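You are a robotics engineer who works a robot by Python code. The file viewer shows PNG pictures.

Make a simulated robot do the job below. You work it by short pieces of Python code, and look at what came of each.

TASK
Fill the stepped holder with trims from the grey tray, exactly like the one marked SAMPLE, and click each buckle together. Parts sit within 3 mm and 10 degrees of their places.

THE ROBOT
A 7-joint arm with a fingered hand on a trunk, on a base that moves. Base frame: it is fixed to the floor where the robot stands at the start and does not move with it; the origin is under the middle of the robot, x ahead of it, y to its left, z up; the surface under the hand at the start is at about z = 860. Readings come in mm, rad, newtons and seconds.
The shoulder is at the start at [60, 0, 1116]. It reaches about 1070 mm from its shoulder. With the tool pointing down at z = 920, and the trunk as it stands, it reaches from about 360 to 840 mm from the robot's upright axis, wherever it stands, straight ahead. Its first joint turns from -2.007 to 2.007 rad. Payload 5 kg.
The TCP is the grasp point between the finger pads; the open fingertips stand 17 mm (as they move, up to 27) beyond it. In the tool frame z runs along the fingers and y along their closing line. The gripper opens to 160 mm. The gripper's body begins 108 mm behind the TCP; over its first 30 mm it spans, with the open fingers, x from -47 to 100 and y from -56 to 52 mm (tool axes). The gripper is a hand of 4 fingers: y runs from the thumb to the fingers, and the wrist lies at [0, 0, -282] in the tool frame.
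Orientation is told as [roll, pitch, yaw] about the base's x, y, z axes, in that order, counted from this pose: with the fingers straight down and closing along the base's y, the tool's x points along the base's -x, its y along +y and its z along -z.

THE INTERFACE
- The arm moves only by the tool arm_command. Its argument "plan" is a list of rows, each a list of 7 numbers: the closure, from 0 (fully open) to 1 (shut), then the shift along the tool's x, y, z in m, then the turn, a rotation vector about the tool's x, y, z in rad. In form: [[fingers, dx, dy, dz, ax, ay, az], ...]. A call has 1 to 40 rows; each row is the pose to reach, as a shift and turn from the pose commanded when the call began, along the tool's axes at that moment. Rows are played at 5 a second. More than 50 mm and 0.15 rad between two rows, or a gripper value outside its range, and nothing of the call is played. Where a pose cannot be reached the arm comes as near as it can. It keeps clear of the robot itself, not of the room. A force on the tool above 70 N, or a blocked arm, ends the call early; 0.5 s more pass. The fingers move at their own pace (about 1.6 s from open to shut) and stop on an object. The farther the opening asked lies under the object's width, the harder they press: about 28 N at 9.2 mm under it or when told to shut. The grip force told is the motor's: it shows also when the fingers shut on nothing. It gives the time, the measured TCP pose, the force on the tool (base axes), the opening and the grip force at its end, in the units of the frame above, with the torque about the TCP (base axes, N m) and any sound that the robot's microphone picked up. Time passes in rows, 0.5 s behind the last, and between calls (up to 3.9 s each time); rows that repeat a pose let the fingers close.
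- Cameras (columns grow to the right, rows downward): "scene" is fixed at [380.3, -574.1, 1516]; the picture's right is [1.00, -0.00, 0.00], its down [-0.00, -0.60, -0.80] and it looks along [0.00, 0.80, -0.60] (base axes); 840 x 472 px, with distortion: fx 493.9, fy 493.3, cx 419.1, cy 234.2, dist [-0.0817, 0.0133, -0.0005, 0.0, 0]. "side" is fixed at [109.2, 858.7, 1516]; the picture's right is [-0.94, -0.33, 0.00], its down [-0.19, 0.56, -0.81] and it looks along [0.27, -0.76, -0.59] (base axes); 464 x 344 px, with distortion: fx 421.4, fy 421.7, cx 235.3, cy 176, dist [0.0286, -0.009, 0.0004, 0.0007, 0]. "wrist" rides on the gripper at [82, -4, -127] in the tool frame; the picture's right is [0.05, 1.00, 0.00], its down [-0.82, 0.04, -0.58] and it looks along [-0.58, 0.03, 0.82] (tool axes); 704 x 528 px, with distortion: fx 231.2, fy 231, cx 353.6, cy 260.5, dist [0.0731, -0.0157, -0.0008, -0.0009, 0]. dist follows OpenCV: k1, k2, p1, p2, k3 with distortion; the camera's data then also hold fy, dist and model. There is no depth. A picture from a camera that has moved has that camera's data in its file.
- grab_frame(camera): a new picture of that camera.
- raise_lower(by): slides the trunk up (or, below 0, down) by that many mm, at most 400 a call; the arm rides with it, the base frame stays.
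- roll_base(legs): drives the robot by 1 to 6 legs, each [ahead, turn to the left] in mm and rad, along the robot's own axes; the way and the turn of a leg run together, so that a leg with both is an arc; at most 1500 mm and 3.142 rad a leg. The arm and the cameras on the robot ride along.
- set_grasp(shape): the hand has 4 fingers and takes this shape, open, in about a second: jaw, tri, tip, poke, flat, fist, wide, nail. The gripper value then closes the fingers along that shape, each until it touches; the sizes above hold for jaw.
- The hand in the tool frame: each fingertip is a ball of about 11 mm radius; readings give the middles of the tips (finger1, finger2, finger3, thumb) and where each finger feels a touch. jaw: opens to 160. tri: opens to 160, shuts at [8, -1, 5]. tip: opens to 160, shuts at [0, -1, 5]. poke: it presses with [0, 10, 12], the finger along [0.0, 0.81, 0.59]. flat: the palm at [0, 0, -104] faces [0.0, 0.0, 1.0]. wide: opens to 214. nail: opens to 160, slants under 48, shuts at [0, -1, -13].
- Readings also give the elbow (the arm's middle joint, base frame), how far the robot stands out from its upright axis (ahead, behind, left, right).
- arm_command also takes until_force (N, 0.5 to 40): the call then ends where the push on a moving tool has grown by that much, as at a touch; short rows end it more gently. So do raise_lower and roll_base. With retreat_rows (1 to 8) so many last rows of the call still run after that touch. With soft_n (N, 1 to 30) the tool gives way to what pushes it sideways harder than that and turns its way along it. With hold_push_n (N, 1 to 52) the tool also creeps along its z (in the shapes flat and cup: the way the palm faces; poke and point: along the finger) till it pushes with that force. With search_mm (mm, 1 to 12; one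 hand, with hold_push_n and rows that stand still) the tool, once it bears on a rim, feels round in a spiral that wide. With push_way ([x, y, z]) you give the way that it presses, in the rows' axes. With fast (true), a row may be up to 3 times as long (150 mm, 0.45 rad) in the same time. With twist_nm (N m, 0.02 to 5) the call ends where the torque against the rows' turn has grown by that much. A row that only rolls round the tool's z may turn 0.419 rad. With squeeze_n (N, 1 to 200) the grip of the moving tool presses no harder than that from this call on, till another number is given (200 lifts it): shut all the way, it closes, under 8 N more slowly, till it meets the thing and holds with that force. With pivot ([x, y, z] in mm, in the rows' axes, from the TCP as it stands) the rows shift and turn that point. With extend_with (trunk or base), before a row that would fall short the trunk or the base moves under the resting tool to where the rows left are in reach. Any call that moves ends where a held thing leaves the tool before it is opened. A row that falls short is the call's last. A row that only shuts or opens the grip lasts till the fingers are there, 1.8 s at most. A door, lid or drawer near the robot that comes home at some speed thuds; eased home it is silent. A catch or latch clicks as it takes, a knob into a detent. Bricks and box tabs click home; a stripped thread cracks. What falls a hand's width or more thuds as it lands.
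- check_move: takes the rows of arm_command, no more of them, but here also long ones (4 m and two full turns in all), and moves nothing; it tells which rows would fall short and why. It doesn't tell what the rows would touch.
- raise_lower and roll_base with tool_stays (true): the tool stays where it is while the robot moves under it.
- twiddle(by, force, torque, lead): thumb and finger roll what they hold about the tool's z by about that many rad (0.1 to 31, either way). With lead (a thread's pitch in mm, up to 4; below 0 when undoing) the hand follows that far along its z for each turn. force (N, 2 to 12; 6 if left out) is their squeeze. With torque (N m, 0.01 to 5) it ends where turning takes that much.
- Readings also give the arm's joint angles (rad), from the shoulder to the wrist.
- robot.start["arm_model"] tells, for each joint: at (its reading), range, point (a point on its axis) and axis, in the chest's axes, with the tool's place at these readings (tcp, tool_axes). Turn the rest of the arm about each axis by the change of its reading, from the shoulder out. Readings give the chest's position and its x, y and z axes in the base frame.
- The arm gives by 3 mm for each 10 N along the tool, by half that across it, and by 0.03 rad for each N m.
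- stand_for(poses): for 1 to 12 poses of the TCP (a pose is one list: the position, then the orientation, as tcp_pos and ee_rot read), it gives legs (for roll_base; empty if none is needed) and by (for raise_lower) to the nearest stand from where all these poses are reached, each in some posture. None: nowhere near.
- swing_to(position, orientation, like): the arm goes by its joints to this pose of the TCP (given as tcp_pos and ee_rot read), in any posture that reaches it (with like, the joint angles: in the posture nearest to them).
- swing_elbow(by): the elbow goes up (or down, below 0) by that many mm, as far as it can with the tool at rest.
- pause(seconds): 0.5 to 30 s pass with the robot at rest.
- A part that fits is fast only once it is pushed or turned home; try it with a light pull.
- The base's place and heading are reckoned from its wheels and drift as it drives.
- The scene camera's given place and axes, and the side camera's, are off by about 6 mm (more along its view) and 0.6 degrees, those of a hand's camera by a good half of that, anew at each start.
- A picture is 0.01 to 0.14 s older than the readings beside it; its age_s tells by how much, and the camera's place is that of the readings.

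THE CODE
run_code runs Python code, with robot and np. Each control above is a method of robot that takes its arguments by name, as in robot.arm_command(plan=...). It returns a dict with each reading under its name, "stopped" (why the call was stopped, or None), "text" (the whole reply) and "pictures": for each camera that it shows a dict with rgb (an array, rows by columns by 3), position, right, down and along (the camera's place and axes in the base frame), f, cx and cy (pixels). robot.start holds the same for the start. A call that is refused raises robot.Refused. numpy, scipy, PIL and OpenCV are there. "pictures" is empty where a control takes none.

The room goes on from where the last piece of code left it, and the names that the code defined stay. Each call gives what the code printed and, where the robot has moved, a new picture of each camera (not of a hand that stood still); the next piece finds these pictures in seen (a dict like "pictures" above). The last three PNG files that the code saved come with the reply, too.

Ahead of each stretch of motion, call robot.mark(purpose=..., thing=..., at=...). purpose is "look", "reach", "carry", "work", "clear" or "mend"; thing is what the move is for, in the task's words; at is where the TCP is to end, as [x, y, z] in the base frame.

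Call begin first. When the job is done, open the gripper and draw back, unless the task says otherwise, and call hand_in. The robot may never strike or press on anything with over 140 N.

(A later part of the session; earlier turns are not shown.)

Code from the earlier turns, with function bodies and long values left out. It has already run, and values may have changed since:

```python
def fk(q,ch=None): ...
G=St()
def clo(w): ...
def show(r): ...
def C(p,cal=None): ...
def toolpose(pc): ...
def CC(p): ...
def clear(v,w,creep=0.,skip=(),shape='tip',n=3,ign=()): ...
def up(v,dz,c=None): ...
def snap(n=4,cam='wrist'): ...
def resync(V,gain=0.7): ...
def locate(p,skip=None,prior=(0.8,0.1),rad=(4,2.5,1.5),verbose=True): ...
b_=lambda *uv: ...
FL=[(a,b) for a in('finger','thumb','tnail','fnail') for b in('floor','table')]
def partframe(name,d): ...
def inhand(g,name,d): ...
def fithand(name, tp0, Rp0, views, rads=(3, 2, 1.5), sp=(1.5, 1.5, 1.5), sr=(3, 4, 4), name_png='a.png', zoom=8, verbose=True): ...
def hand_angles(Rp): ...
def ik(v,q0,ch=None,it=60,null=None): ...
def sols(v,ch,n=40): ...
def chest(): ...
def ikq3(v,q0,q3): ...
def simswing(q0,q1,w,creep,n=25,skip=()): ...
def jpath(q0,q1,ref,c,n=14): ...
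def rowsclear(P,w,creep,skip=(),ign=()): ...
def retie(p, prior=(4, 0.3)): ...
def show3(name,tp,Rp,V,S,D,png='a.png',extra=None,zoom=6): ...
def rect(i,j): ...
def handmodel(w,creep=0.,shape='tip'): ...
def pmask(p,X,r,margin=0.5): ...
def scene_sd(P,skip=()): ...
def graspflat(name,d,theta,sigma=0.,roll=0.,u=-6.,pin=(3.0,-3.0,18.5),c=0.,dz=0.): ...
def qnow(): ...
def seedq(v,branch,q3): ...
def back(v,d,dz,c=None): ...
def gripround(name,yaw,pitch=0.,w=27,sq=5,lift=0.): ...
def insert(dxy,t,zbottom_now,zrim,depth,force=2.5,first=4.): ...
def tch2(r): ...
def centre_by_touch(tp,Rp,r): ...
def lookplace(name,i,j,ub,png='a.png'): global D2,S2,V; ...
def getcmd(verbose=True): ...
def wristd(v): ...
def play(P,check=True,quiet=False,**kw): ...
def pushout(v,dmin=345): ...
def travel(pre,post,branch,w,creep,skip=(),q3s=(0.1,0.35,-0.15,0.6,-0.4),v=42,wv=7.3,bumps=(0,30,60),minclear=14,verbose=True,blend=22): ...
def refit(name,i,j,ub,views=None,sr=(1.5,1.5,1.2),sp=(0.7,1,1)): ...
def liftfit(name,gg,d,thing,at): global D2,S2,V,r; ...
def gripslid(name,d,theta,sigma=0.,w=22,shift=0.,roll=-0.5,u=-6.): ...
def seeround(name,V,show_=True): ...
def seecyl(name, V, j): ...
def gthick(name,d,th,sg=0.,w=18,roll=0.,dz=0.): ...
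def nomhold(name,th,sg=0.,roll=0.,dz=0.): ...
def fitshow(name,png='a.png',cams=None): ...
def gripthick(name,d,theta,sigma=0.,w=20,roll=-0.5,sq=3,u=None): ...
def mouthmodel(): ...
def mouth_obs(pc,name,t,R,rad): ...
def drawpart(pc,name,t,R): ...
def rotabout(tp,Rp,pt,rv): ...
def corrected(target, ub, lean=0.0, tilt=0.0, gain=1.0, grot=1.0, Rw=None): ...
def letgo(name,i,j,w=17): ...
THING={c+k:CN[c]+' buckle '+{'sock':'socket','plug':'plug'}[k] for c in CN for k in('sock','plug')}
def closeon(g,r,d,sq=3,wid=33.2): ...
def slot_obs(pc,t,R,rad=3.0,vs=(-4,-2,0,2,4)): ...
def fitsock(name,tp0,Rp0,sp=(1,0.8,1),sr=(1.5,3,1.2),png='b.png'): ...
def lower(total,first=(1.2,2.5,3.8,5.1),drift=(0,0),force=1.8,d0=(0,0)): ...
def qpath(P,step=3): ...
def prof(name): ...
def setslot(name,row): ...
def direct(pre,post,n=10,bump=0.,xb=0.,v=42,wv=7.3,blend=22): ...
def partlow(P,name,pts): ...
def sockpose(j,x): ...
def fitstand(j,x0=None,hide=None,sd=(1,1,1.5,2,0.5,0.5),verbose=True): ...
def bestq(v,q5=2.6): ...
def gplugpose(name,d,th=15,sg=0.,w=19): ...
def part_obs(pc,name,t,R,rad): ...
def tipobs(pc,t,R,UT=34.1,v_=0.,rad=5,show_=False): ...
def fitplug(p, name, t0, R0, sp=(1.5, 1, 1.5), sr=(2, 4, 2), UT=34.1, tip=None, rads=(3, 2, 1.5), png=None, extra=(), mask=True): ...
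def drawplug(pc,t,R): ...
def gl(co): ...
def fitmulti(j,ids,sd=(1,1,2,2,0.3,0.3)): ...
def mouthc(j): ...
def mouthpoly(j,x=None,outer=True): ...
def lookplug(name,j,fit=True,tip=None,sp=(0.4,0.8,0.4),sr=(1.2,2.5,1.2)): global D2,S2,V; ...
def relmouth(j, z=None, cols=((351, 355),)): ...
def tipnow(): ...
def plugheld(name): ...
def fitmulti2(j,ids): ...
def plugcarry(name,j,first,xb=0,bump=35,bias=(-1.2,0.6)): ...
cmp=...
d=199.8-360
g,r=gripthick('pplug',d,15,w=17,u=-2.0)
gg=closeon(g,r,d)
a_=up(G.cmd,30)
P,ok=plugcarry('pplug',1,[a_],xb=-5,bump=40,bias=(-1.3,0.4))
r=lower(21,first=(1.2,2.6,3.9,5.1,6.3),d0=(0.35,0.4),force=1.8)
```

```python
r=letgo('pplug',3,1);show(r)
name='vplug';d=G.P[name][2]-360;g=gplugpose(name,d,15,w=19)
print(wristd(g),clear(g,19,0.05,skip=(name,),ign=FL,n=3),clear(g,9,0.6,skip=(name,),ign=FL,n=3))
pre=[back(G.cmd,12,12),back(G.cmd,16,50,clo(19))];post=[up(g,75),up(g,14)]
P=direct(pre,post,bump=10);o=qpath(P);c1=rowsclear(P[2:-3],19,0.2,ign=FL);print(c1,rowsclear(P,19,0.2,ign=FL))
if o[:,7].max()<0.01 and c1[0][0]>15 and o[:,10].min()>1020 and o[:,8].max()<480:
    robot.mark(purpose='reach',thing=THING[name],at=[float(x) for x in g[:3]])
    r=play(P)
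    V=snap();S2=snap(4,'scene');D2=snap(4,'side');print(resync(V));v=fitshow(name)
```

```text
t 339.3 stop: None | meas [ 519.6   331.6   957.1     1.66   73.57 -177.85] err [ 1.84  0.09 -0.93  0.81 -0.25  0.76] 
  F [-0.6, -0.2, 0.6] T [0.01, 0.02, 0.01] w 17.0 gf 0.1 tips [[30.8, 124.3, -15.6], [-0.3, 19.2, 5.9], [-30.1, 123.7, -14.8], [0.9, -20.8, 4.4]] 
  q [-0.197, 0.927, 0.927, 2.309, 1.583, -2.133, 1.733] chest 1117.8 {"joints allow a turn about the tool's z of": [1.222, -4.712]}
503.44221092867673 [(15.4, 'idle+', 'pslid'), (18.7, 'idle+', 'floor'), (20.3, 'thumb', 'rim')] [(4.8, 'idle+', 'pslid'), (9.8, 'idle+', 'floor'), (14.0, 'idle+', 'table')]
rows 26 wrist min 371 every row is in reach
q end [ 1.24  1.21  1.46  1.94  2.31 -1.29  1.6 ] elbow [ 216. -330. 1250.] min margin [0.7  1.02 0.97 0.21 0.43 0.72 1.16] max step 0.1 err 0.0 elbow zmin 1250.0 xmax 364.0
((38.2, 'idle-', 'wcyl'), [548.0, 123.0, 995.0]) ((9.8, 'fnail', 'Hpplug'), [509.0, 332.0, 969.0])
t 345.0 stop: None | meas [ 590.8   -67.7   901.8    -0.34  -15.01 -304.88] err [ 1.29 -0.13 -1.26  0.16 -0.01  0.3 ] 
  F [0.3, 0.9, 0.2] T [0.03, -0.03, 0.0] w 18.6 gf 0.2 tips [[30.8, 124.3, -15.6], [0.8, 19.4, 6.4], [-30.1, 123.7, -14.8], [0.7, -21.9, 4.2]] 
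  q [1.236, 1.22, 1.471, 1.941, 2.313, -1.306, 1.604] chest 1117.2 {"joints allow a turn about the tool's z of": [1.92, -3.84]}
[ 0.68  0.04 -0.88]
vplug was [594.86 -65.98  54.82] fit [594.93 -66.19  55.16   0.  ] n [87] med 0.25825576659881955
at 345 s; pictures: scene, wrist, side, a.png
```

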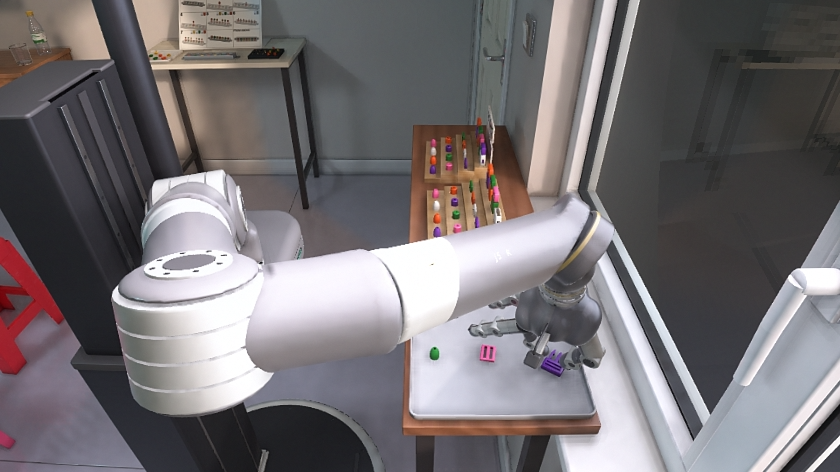

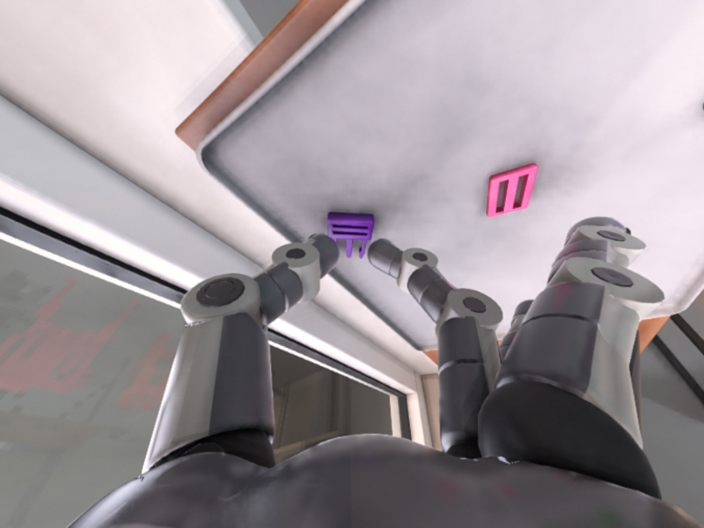

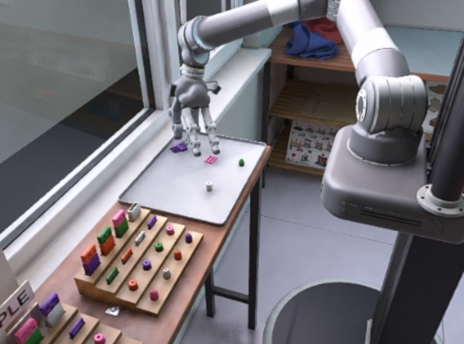

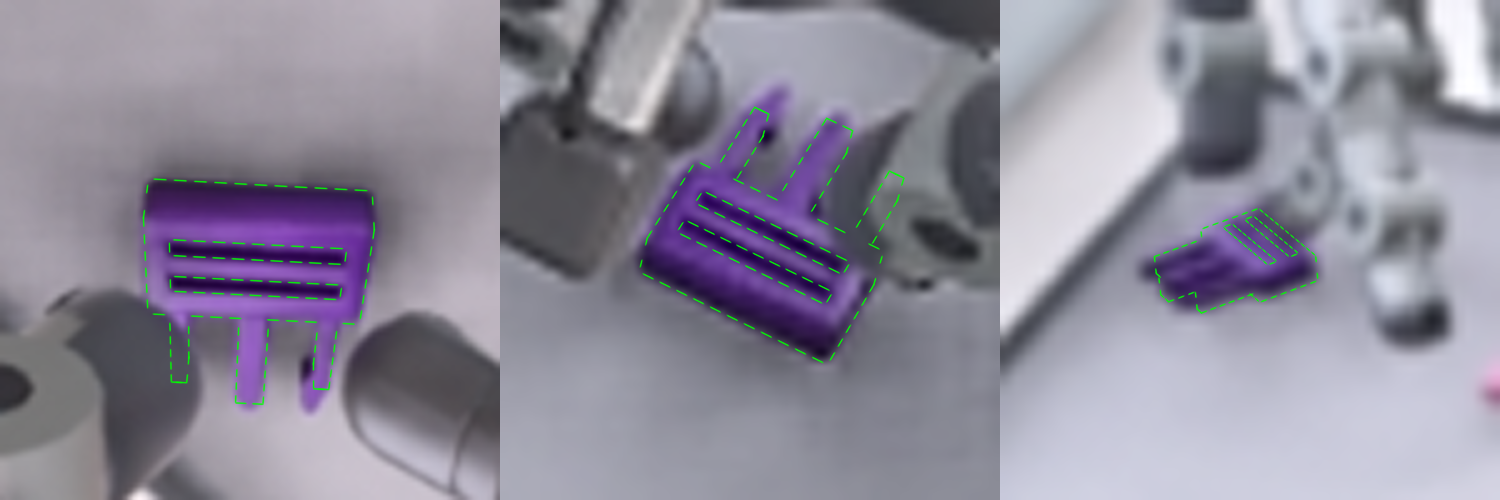

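```python
G.P['vplug']=np.array([594.9,-66.15,55.1]);d=55.1-360
g,r=gripthick('vplug',d,15,w=18.5,u=-2.0)
gg=closeon(g,r,d)
if gg is not None and liftfit('vplug',gg,d,THING['vplug'],[519,279,957]): plugheld('vplug')
```

```text
t 347.4 stop: stopped in row 10: the force on the tool changed by as much as was asked; the commanded pose now lies on the row's line, as far along as the tool got | meas [ 590.    -68.4   889.1    -0.4   -15.01 -304.88] err [ 0.    0.    0.    0.1  -0.01  0.02] 
  F [0.5, -0.5, 2.2] T [0.02, -0.01, 0.0] w 17.9 gf 0.0 tips [[30.8, 124.3, -15.6], [0.8, 19.4, 6.4], [-30.1, 123.7, -14.8], [0.7, -21.9, 4.2]] 
  q [1.23, 1.23, 1.449, 1.948, 2.283, -1.281, 1.602] chest 1117.2 {'touch': [None, None, None, [3.0, -19.8, 16.2]], "joints allow a turn about the tool's z of": [1.92, -3.84], 'stopped in row 10': "the force on the tool changed by as much as was asked; the commanded pose now lies on the row's line, as far along as the tool got"}
planned z 889.0635585428132 touch [None, None, None, [3.0, -19.8, 16.2]]
t 348.5 stop: None | meas [ 588.4   -68.4   891.     -0.4   -15.01 -304.88] err [-1.44 -1.05  1.52  0.1  -0.01  0.02] 
  F [0.7, -0.2, 2.9] T [-0.01, -0.02, -0.01] w 6.5 gf 3.4 tips [[29.9, 123.8, -14.4], [0.1, 15.7, 7.5], [-30.1, 123.5, -12.7], [0.1, -18.4, 4.7]] 
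  q [1.23, 1.229, 1.45, 1.946, 2.288, -1.283, 1.602] chest 1117.2 {'touch': [None, [2.0, 13.8, 17.7], None, [1.8, -18.9, 18.5]], "joints allow a turn about the tool's z of": [1.92, -3.84]}
t 350.1 stop: None | meas [ 588.5   -67.4   920.     -0.4   -14.9  -304.88] err [-1.34 -0.05  0.52  0.1   0.1   0.02] 
  F [0.7, -0.1, -0.5] T [0.01, 0.0, -0.01] w 8.7 gf 2.9 tips [[30.7, 110.9, -4.6], [0.1, 15.7, 7.5], [-30.2, 111.1, -3.7], [0.3, -18.4, 4.6]] 
  q [1.243, 1.18, 1.487, 1.936, 2.361, -1.309, 1.59] chest 1117.2 {'touch': [None, [1.7, 14.1, 17.8], None, [2.5, -19.4, 18.1]], "joints allow a turn about the tool's z of": [1.92, -3.84]}
[ 1.58 -2.62 20.94] [ -0.5 -15.   -0. ]
in-hand change [-0.64 -0.42 -0.06  0.3   3.58  0.4 ] sd [0.59 0.12 0.57 0.8  1.13 0.46] n [59, 18, 27] cam off [ 1.09 -1.15 -0.26  1.46  0.68 -0.3 ]
[ 2.22 -3.05 20.83] [ -0.8  -18.58  -0.31]
touch in part [-0.3  17.19  2.81]
touch in part [ -1.3  -16.3    2.72]
plug change [-0.27 -0.02  0.54 -0.44 -3.1  -0.21] sd [0.6  0.12 0.53 0.91 0.46 0.51] n 57 tip [347.57 268.85] res -0.14850955642622568
held [ 2.05 -3.07 20.66] [ -0.36 -15.48  -0.23]
ball in part [-1.52 18.86 13.1 ]
ball in part [ -2.68 -15.22  16.04]
at 350 s; pictures: scene, wrist, side, a.png, b.png
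```

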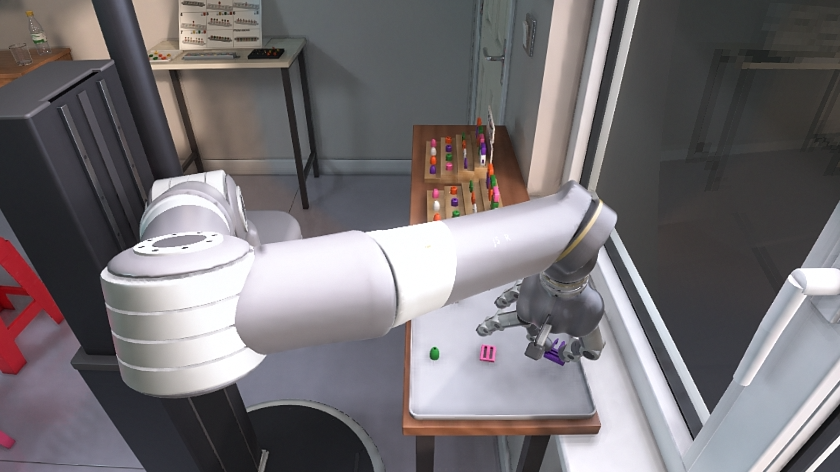

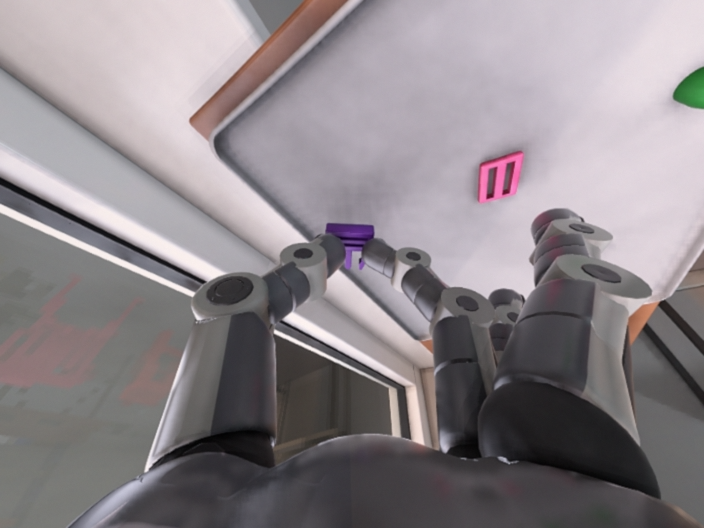

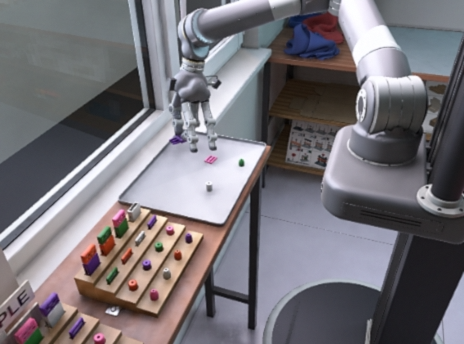

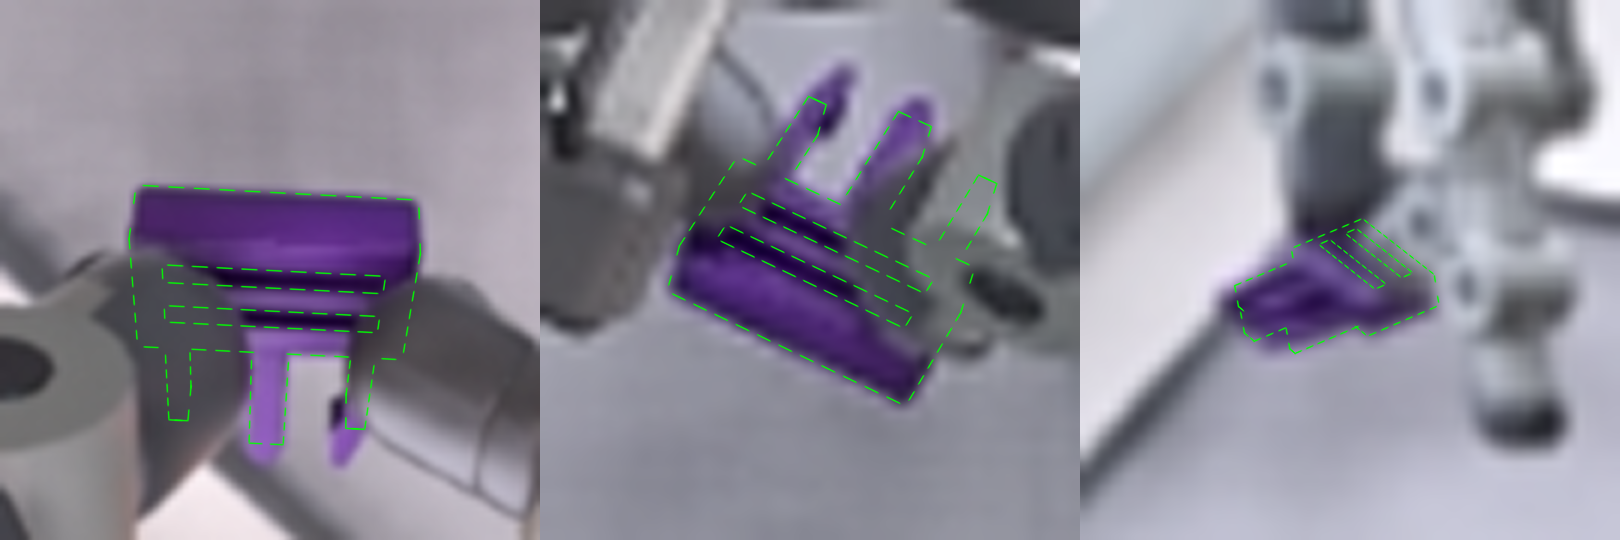

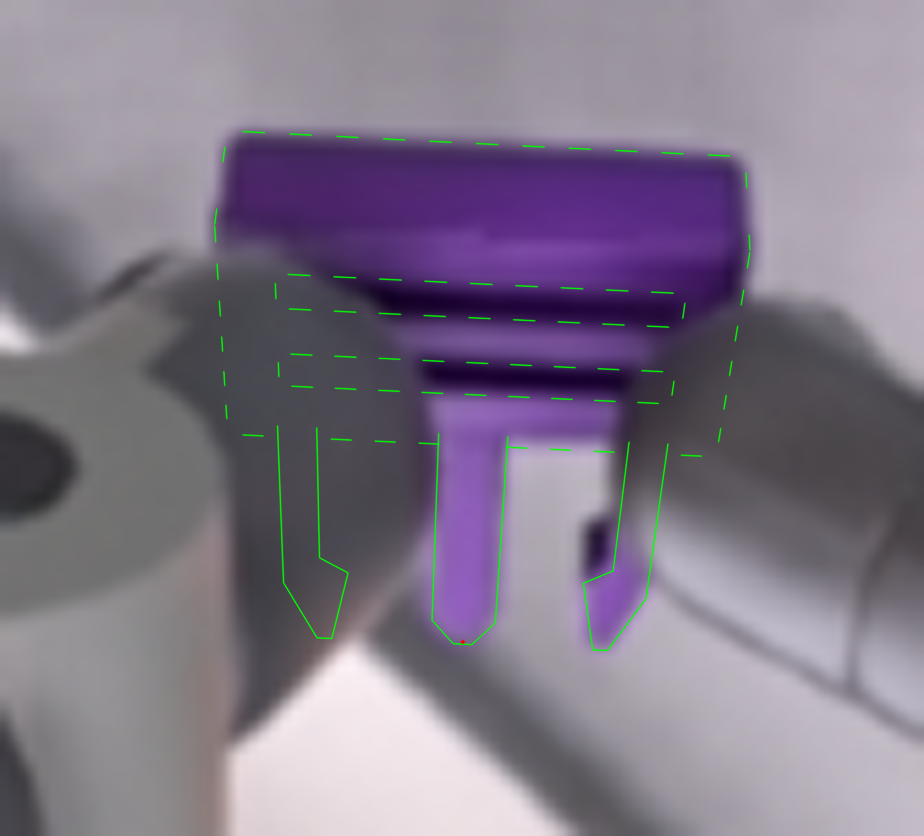

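```python
P,ok=plugcarry('vplug',0,[up(G.cmd,45)],xb=10,bump=15,bias=(-1.2,0.5))
if ok:
    r=play(P);bt=lookplug('vplug',0,fit=False);m_=relmouth(0);print('diff',m_-tipnow());cmp()
```

```text
rows 26 wrist min 336 every row is in reach
q end [-0.08  0.83  0.95  2.45  1.54 -2.1   1.77] elbow [ 358.   56. 1361.] min margin [0.7  0.98 0.97 0.11 0.42 0.76 1.23] max step 0.08 err 0.0 elbow zmin 1268.0 xmax 358.0
[ 518.56  279.17  978.26   -1.23   74.52 -180.94    1.  ] ((19.5, 'thumb', 'Hpplug'), [519.0, 279.0, 978.0]) (38.9, 'Hpplug', [520.0, 274.0, 1020.0]) at depth [(5.4, 'tnail', 'Hwsock'), (12.2, 'thumb', 'Hpplug'), (16.5, 'thumb', 'Hgsock')]
t 355.8 stop: None | meas [ 518.    279.    977.8    -1.15   74.6  -180.89] err [-0.56 -0.17 -0.46  0.08  0.08  0.05] 
  F [-0.5, -0.6, 0.4] T [0.01, -0.04, -0.05] w 8.7 gf 3.6 tips [[30.7, 110.9, -4.6], [0.1, 15.7, 7.5], [-30.2, 111.1, -3.7], [0.3, -18.4, 4.6]] 
  q [-0.07, 0.84, 0.962, 2.447, 1.546, -2.115, 1.768] chest 1117.3 {'touch': [None, [1.6, 13.6, 18.6], None, [2.0, -20.4, 18.9]], "joints allow a turn about the tool's z of": [1.222, -4.712]}
view fit [-2.35 -0.57 -0.76 -0.06 -0.74 -0.07] n 70 med 0.12 tool [517.   278.8  978.68] [ -1.04  75.27 179.14] minus cmd [-1.56 -0.36  0.43]
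tip [537.94 281.9  942.23] mouth [540.21 281.84 936.04] diff [ 2.27 -0.06 -6.19] rot [-0.06 -0.75 -0.1 ]
mouth in this view [540.25 281.84 936.04] thickness [np.float64(6.67), np.float64(6.85), np.float64(7.01)]
diff [ 2.31 -0.06 -6.19]
at 356 s; pictures: scene, wrist, side, a.png, c.png, b.png
```

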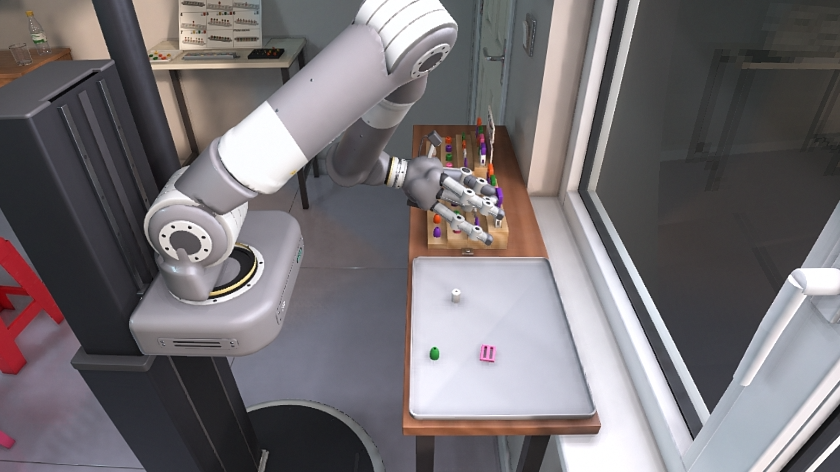

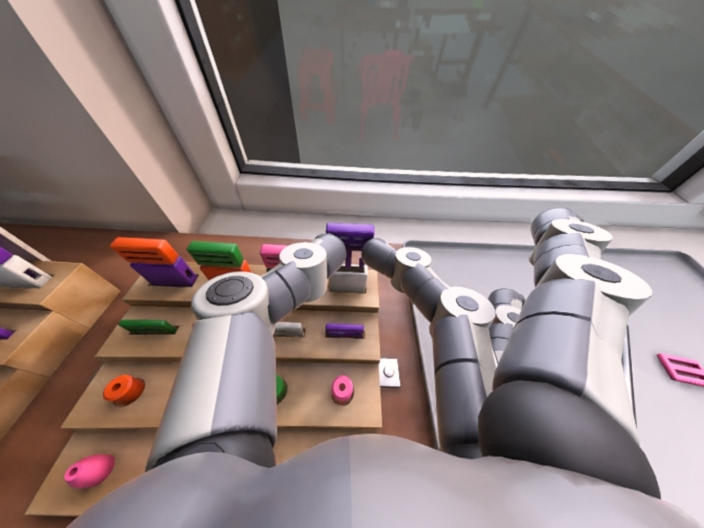

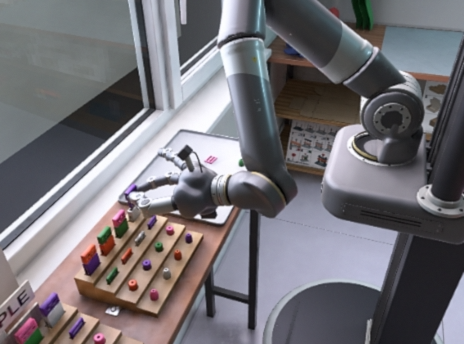

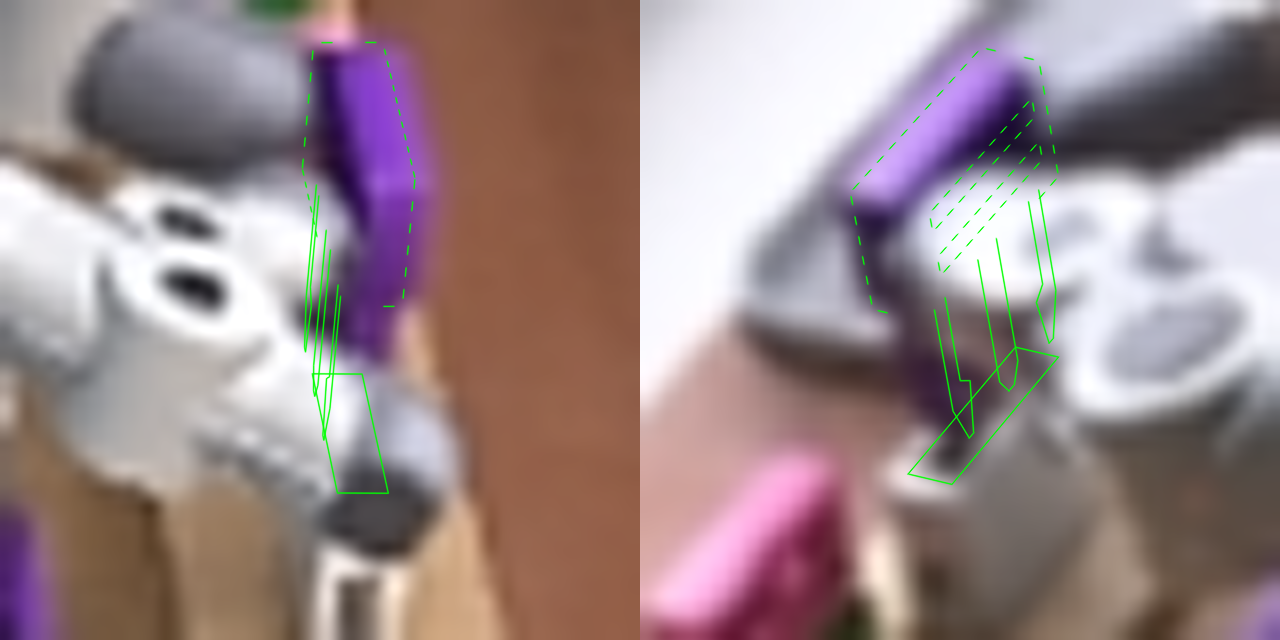

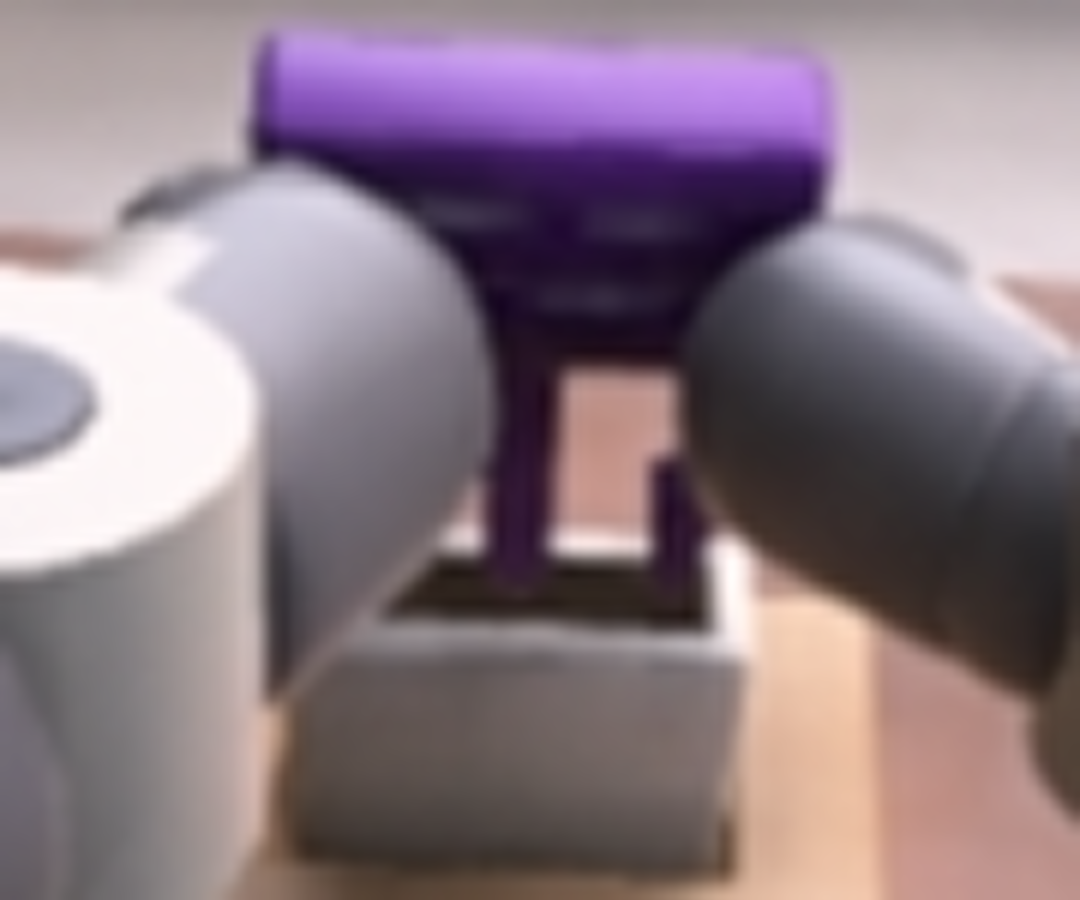

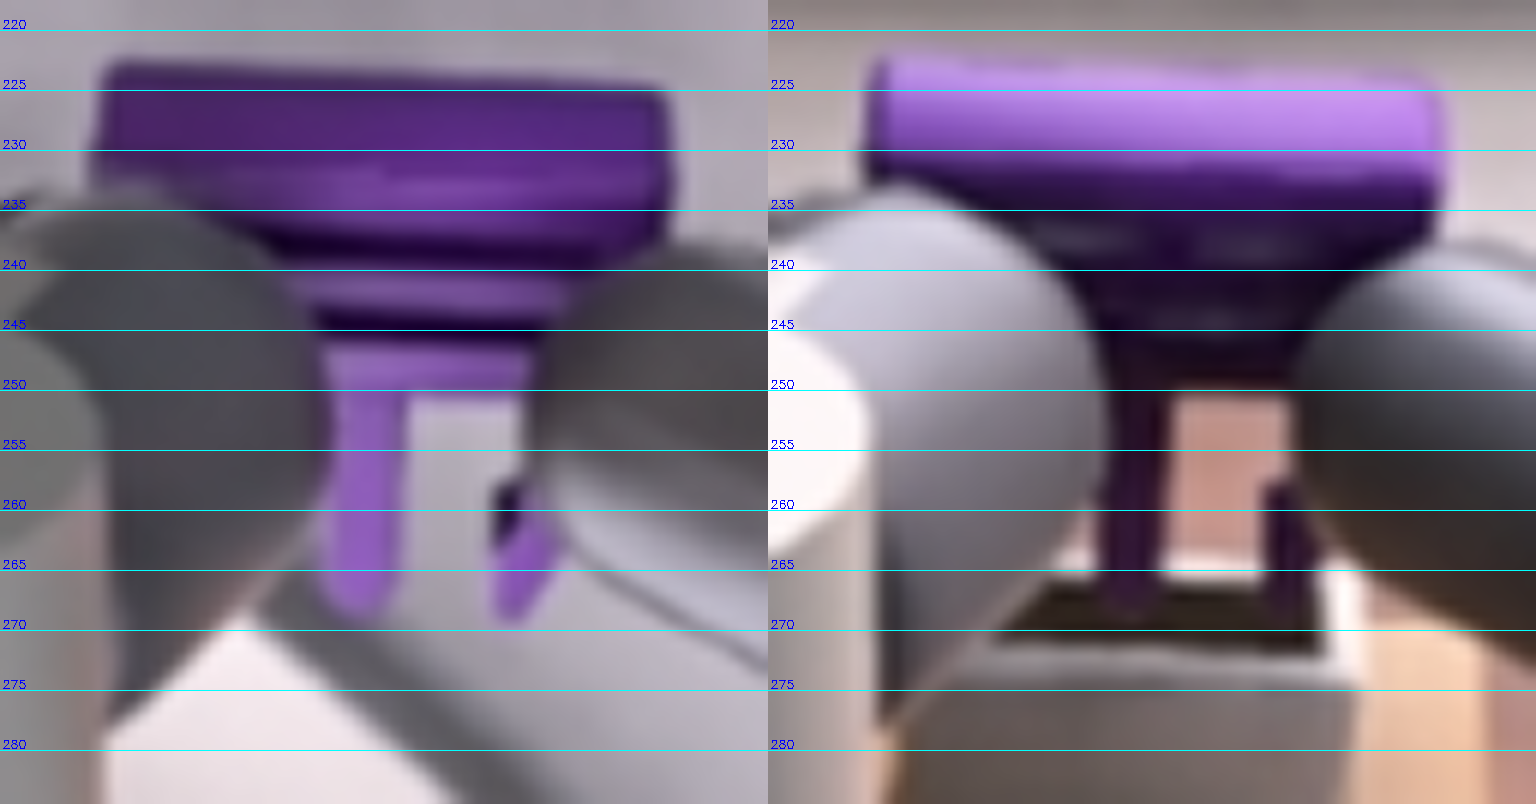

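```python
for p_ in G.views[74:]:
    if 'ob' not in p_: continue
    rr=p_['r'];ch=np.array(rr['chest position']);tf,Rf,_,_=fk(np.array(rr['joint angles']),ch);t,R=toolpose(CC(p_));tc,Rc=toolpose(C(p_))
    print(p_['id'],'cmd',np.round(p_['cmd'][:3],1),'fit-cmd',t-p_['cmd'][:3],'fk-cmd',tf-p_['cmd'][:3],'cam-cmd',tc-p_['cmd'][:3],'fit-fk',t-tf,'n',len(p_['ob']),'dpitch',(p_['d']-p_['d0'])[4].round(2))
# same view with a loose rotation prior and with the prior only
for pr_ in((0.8,0.1),(3,1.0),(0.8,0.01)):
    W_=dict(V);W_['d']=V['d0'].copy();pc_,t,R=locate(W_,prior=pr_);Vs=V;V=W_;print(pr_,'diff',relmouth(0)-tipnow());V=Vs
```

```text
74 cmd [519.6 435.6 979.8] fit-cmd [ 1.54 -0.46  0.57] fk-cmd [0.69 1.08 0.  ] cam-cmd [0.62 2.14 0.77] fit-fk [ 0.85 -1.54  0.56] n 39 dpitch -0.04
75 cmd [519.1 434.2 975.4] fit-cmd [ 1.38 -0.49  1.7 ] fk-cmd [0.07 2.03 2.  ] cam-cmd [-0.47  1.33  0.56] fit-fk [ 1.32 -2.51 -0.3 ] n 38 dpitch -0.04
76 cmd [518.8 434.6 952.9] fit-cmd [ 1.71 -1.4   1.06] fk-cmd [0.43 1.31 0.55] cam-cmd [0.8  1.29 0.57] fit-fk [ 1.28 -2.71  0.51] n 34 dpitch -0.05
80 cmd [518.4 384.  979. ] fit-cmd [ 1.38 -0.25  0.47] fk-cmd [0.13 0.76 0.19] cam-cmd [-0.73  1.65 -1.01] fit-fk [ 1.25 -1.02  0.27] n 32 dpitch -0.04
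81 cmd [518.5 383.6 957. ] fit-cmd [ 1.68 -0.17  0.71] fk-cmd [ 0.78  1.46 -0.15] cam-cmd [ 0.87  1.7  -0.08] fit-fk [ 0.9  -1.64  0.86] n 30 dpitch -0.02
84 cmd [519.4 331.1 978.7] fit-cmd [ 1.1  -0.66 -0.94] fk-cmd [ 0.85  0.7  -2.55] cam-cmd [ 0.79  0.42 -1.15] fit-fk [ 0.25 -1.36  1.61] n 43 dpitch -0.03
85 cmd [519.8 331.5 957.7] fit-cmd [ 2.2  -1.13  0.95] fk-cmd [0.13 1.16 0.35] cam-cmd [1.57 1.75 0.81] fit-fk [ 2.07 -2.29  0.61] n 48 dpitch -0.55
88 cmd [518.6 279.2 978.3] fit-cmd [-1.56 -0.36  0.43] fk-cmd [-1.84  0.87  0.68] cam-cmd [-1.49  1.95  0.39] fit-fk [ 0.29 -1.23 -0.25] n 70 dpitch -0.74
view fit [-2.35 -0.57 -0.76 -0.06 -0.74 -0.07] n 70 med 0.12 tool [517.   278.8  978.68] [ -1.04  75.27 179.14] minus cmd [-1.56 -0.36  0.43]
mouth in this view [540.25 281.84 936.04] thickness [np.float64(6.67), np.float64(6.85), np.float64(7.01)]
(0.8, 0.1) diff [ 2.31 -0.06 -6.19]
view fit [-3.08  0.33 -0.49 -0.25 -0.89 -0.16] n 70 med 0.08 tool [516.57 279.16 979.24] [ -0.29  75.42 179.77] minus cmd [-1.99 -0.01  0.99]
mouth in this view [540.4  281.84 936.04] thickness [np.float64(6.74), np.float64(6.9), np.float64(7.06)]
(3, 1.0) diff [ 2.79 -0.26 -6.8 ]
view fit [ 0.27 -0.92  0.18  0.   -0.   -0.  ] n 70 med 0.18 tool [518.13 278.68 978.36] [ -1.21  74.53 179.04] minus cmd [-0.43 -0.48  0.1 ]
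mouth in this view [540.34 281.84 936.04] thickness [np.float64(6.57), np.float64(6.74), np.float64(6.91)]
(0.8, 0.01) diff [ 1.75  0.   -5.6 ]
at 356 s; pictures: none, as the robot has not moved
```

```python
b=G.cmd.copy();b[:3]+=[1.7,0,-2.8]
r=play([G.cmd+(b-G.cmd)*0.6,b])
bt=lookplug('vplug',0,fit=False);m_=relmouth(0);print('diff',m_-tipnow())
W_=dict(V);W_['d']=V['d0'].copy();pc_,t,R=locate(W_,prior=(0.8,0.01));Vs=V;V=W_;print('prior-like diff',relmouth(0)-tipnow());V=Vs
```

```text
t 356.5 stop: None | meas [ 518.9   280.2   975.5    -1.15   74.6  -180.89] err [-1.36  1.03  0.04  0.08  0.08  0.05] 
  F [0.3, -0.6, 0.0] T [0.01, 0.0, -0.01] w 8.7 gf 2.8 tips [[30.7, 110.9, -4.6], [0.1, 15.7, 7.5], [-30.2, 111.1, -3.7], [0.3, -18.4, 4.6]] 
  q [-0.07, 0.846, 0.956, 2.442, 1.538, -2.112, 1.766] chest 1117.2 {'touch': [None, [2.6, 13.8, 18.1], None, [1.7, -20.3, 18.8]], "joints allow a turn about the tool's z of": [1.222, -4.712]}
view fit [-1.07 -1.7  -0.9  -0.05 -0.64 -0.13] n 70 med 0.13 tool [519.53 278.26 976.22] [ -1.09  75.14 179.05] minus cmd [-0.74 -0.91  0.76]
tip [540.38 281.35 939.72] mouth [540.21 281.84 936.04] diff [-0.17  0.49 -3.68] rot [-0.05 -0.62 -0.15]
mouth in this view [540.29 281.84 936.04] thickness [np.float64(7.04), np.float64(7.01), np.float64(6.84)]
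diff [-0.09  0.49 -3.68]
view fit [ 1.25 -2.11 -0.05  0.   -0.   -0.  ] n 70 med 0.25 tool [520.55 278.17 975.96] [ -1.23  74.5  179.04] minus cmd [ 0.29 -1.    0.51]
mouth in this view [540.5  281.85 936.04] thickness [np.float64(7.0), np.float64(6.93), np.float64(6.79)]
prior-like diff [-0.49  0.51 -3.2 ]
at 357 s; pictures: scene, wrist, side, a.png, c.png
```

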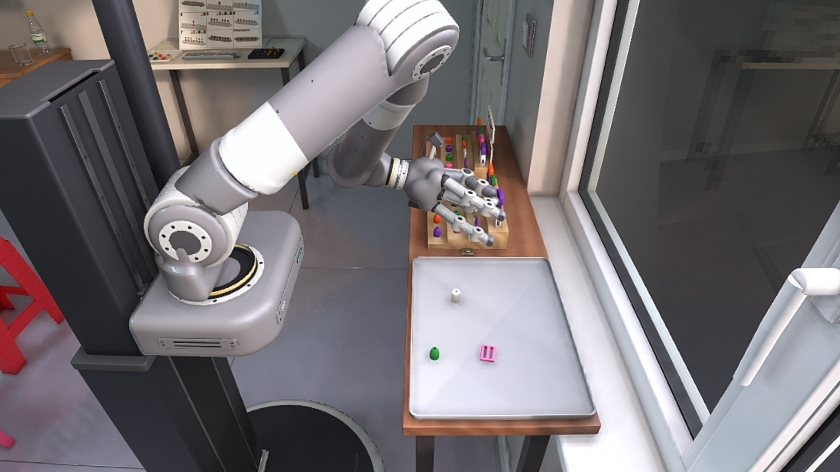

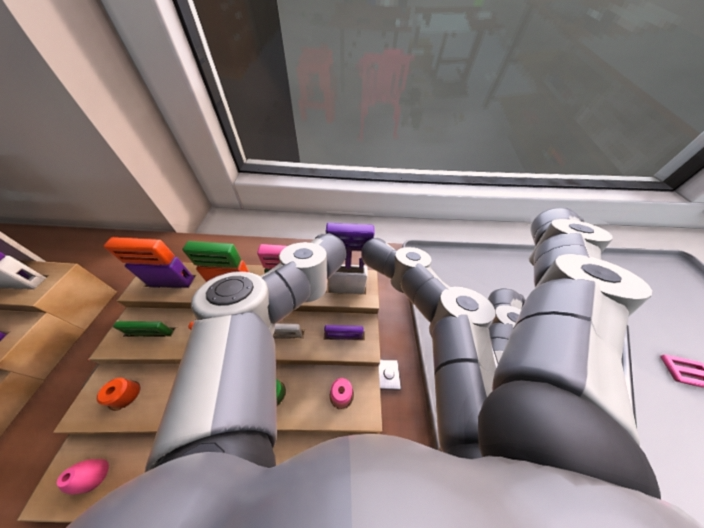

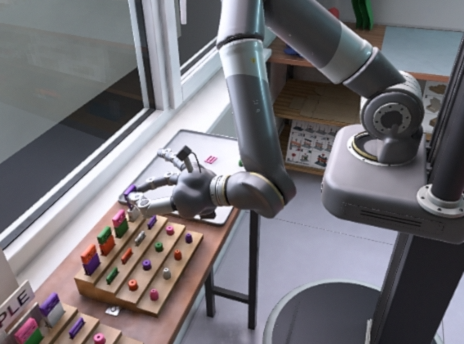

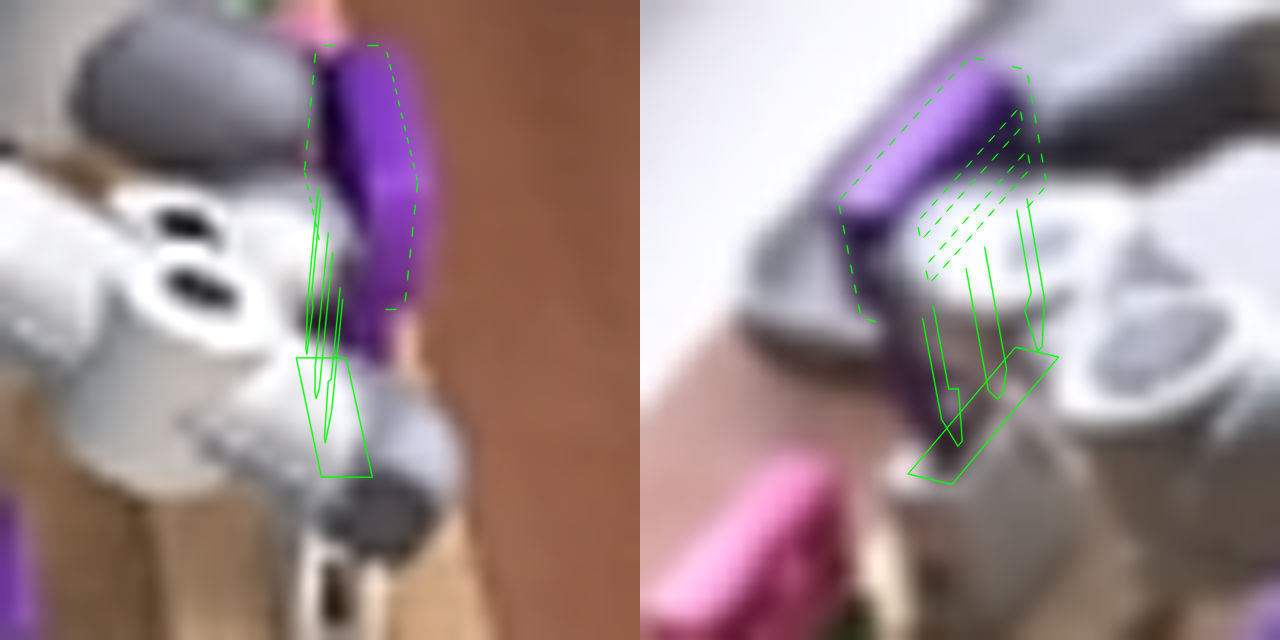

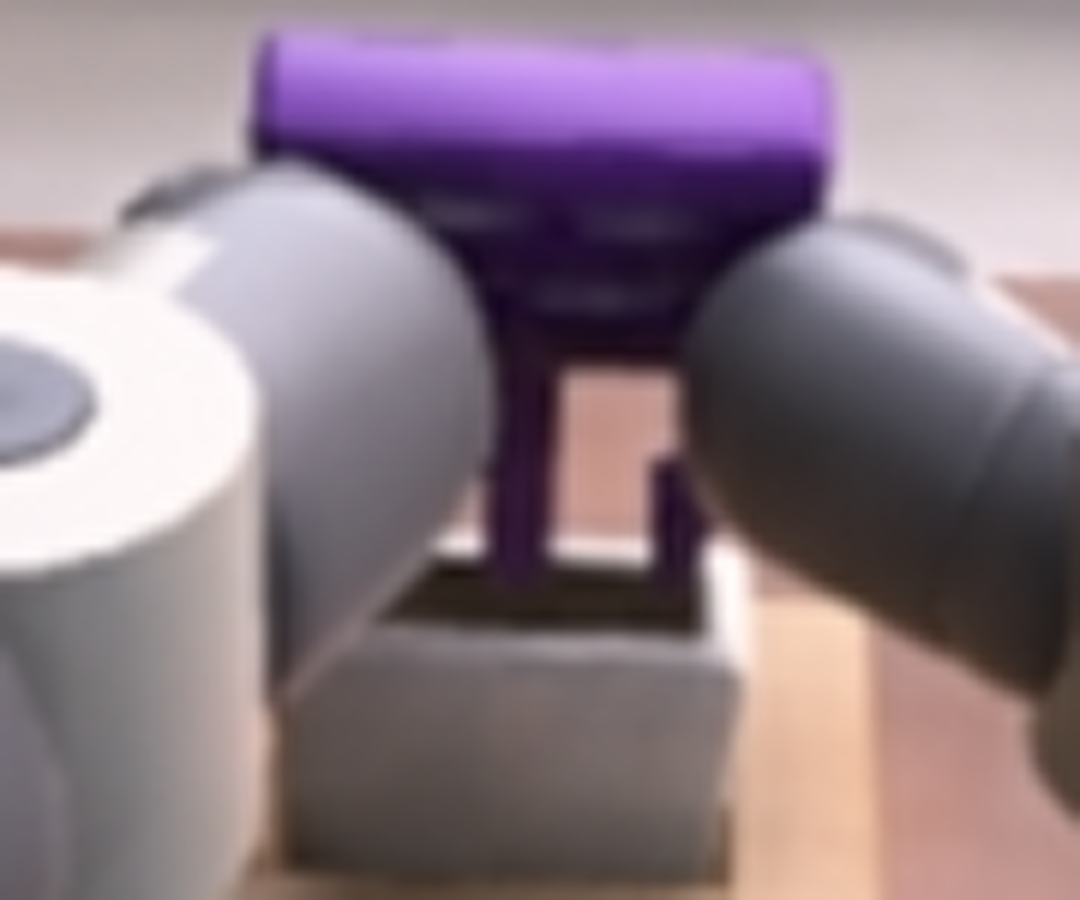

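```python
r=lower(20,first=(1.0,2.2,3.4,4.6,5.8),d0=(-0.7,0.5),force=1.8)
bt=lookplug('vplug',0,fit=False)
```

```text
t 359.2 stop: None | meas [ 519.    279.8   956.     -1.15   74.6  -180.89] err [-0.56  0.13  0.54  0.08  0.08  0.05] 
  F [0.6, -0.4, 0.2] T [0.02, 0.01, -0.01] w 8.7 gf 2.7 tips [[30.7, 110.9, -4.6], [0.1, 15.7, 7.5], [-30.2, 111.1, -3.7], [0.3, -18.4, 4.6]] 
  q [-0.113, 0.885, 0.897, 2.429, 1.531, -2.142, 1.819] chest 1117.2 {'touch': [None, [1.8, 13.8, 18.5], None, [1.6, -20.0, 18.9]], "joints allow a turn about the tool's z of": [1.047, -4.712]}
went 19.5
view fit [-1.14 -0.63 -0.18 -0.03 -0.63 -0.13] n 72 med 0.13 tool [519.17 279.08 957.26] [ -1.18  75.17 178.94] minus cmd [-0.39 -0.59  1.8 ]
tip [540.05 282.18 920.78] mouth [540.21 281.84 936.04] diff [ 0.16 -0.34 15.26] rot [-0.02 -0.65 -0.17]
at 359 s; pictures: scene, wrist, side, a.png, c.png
```

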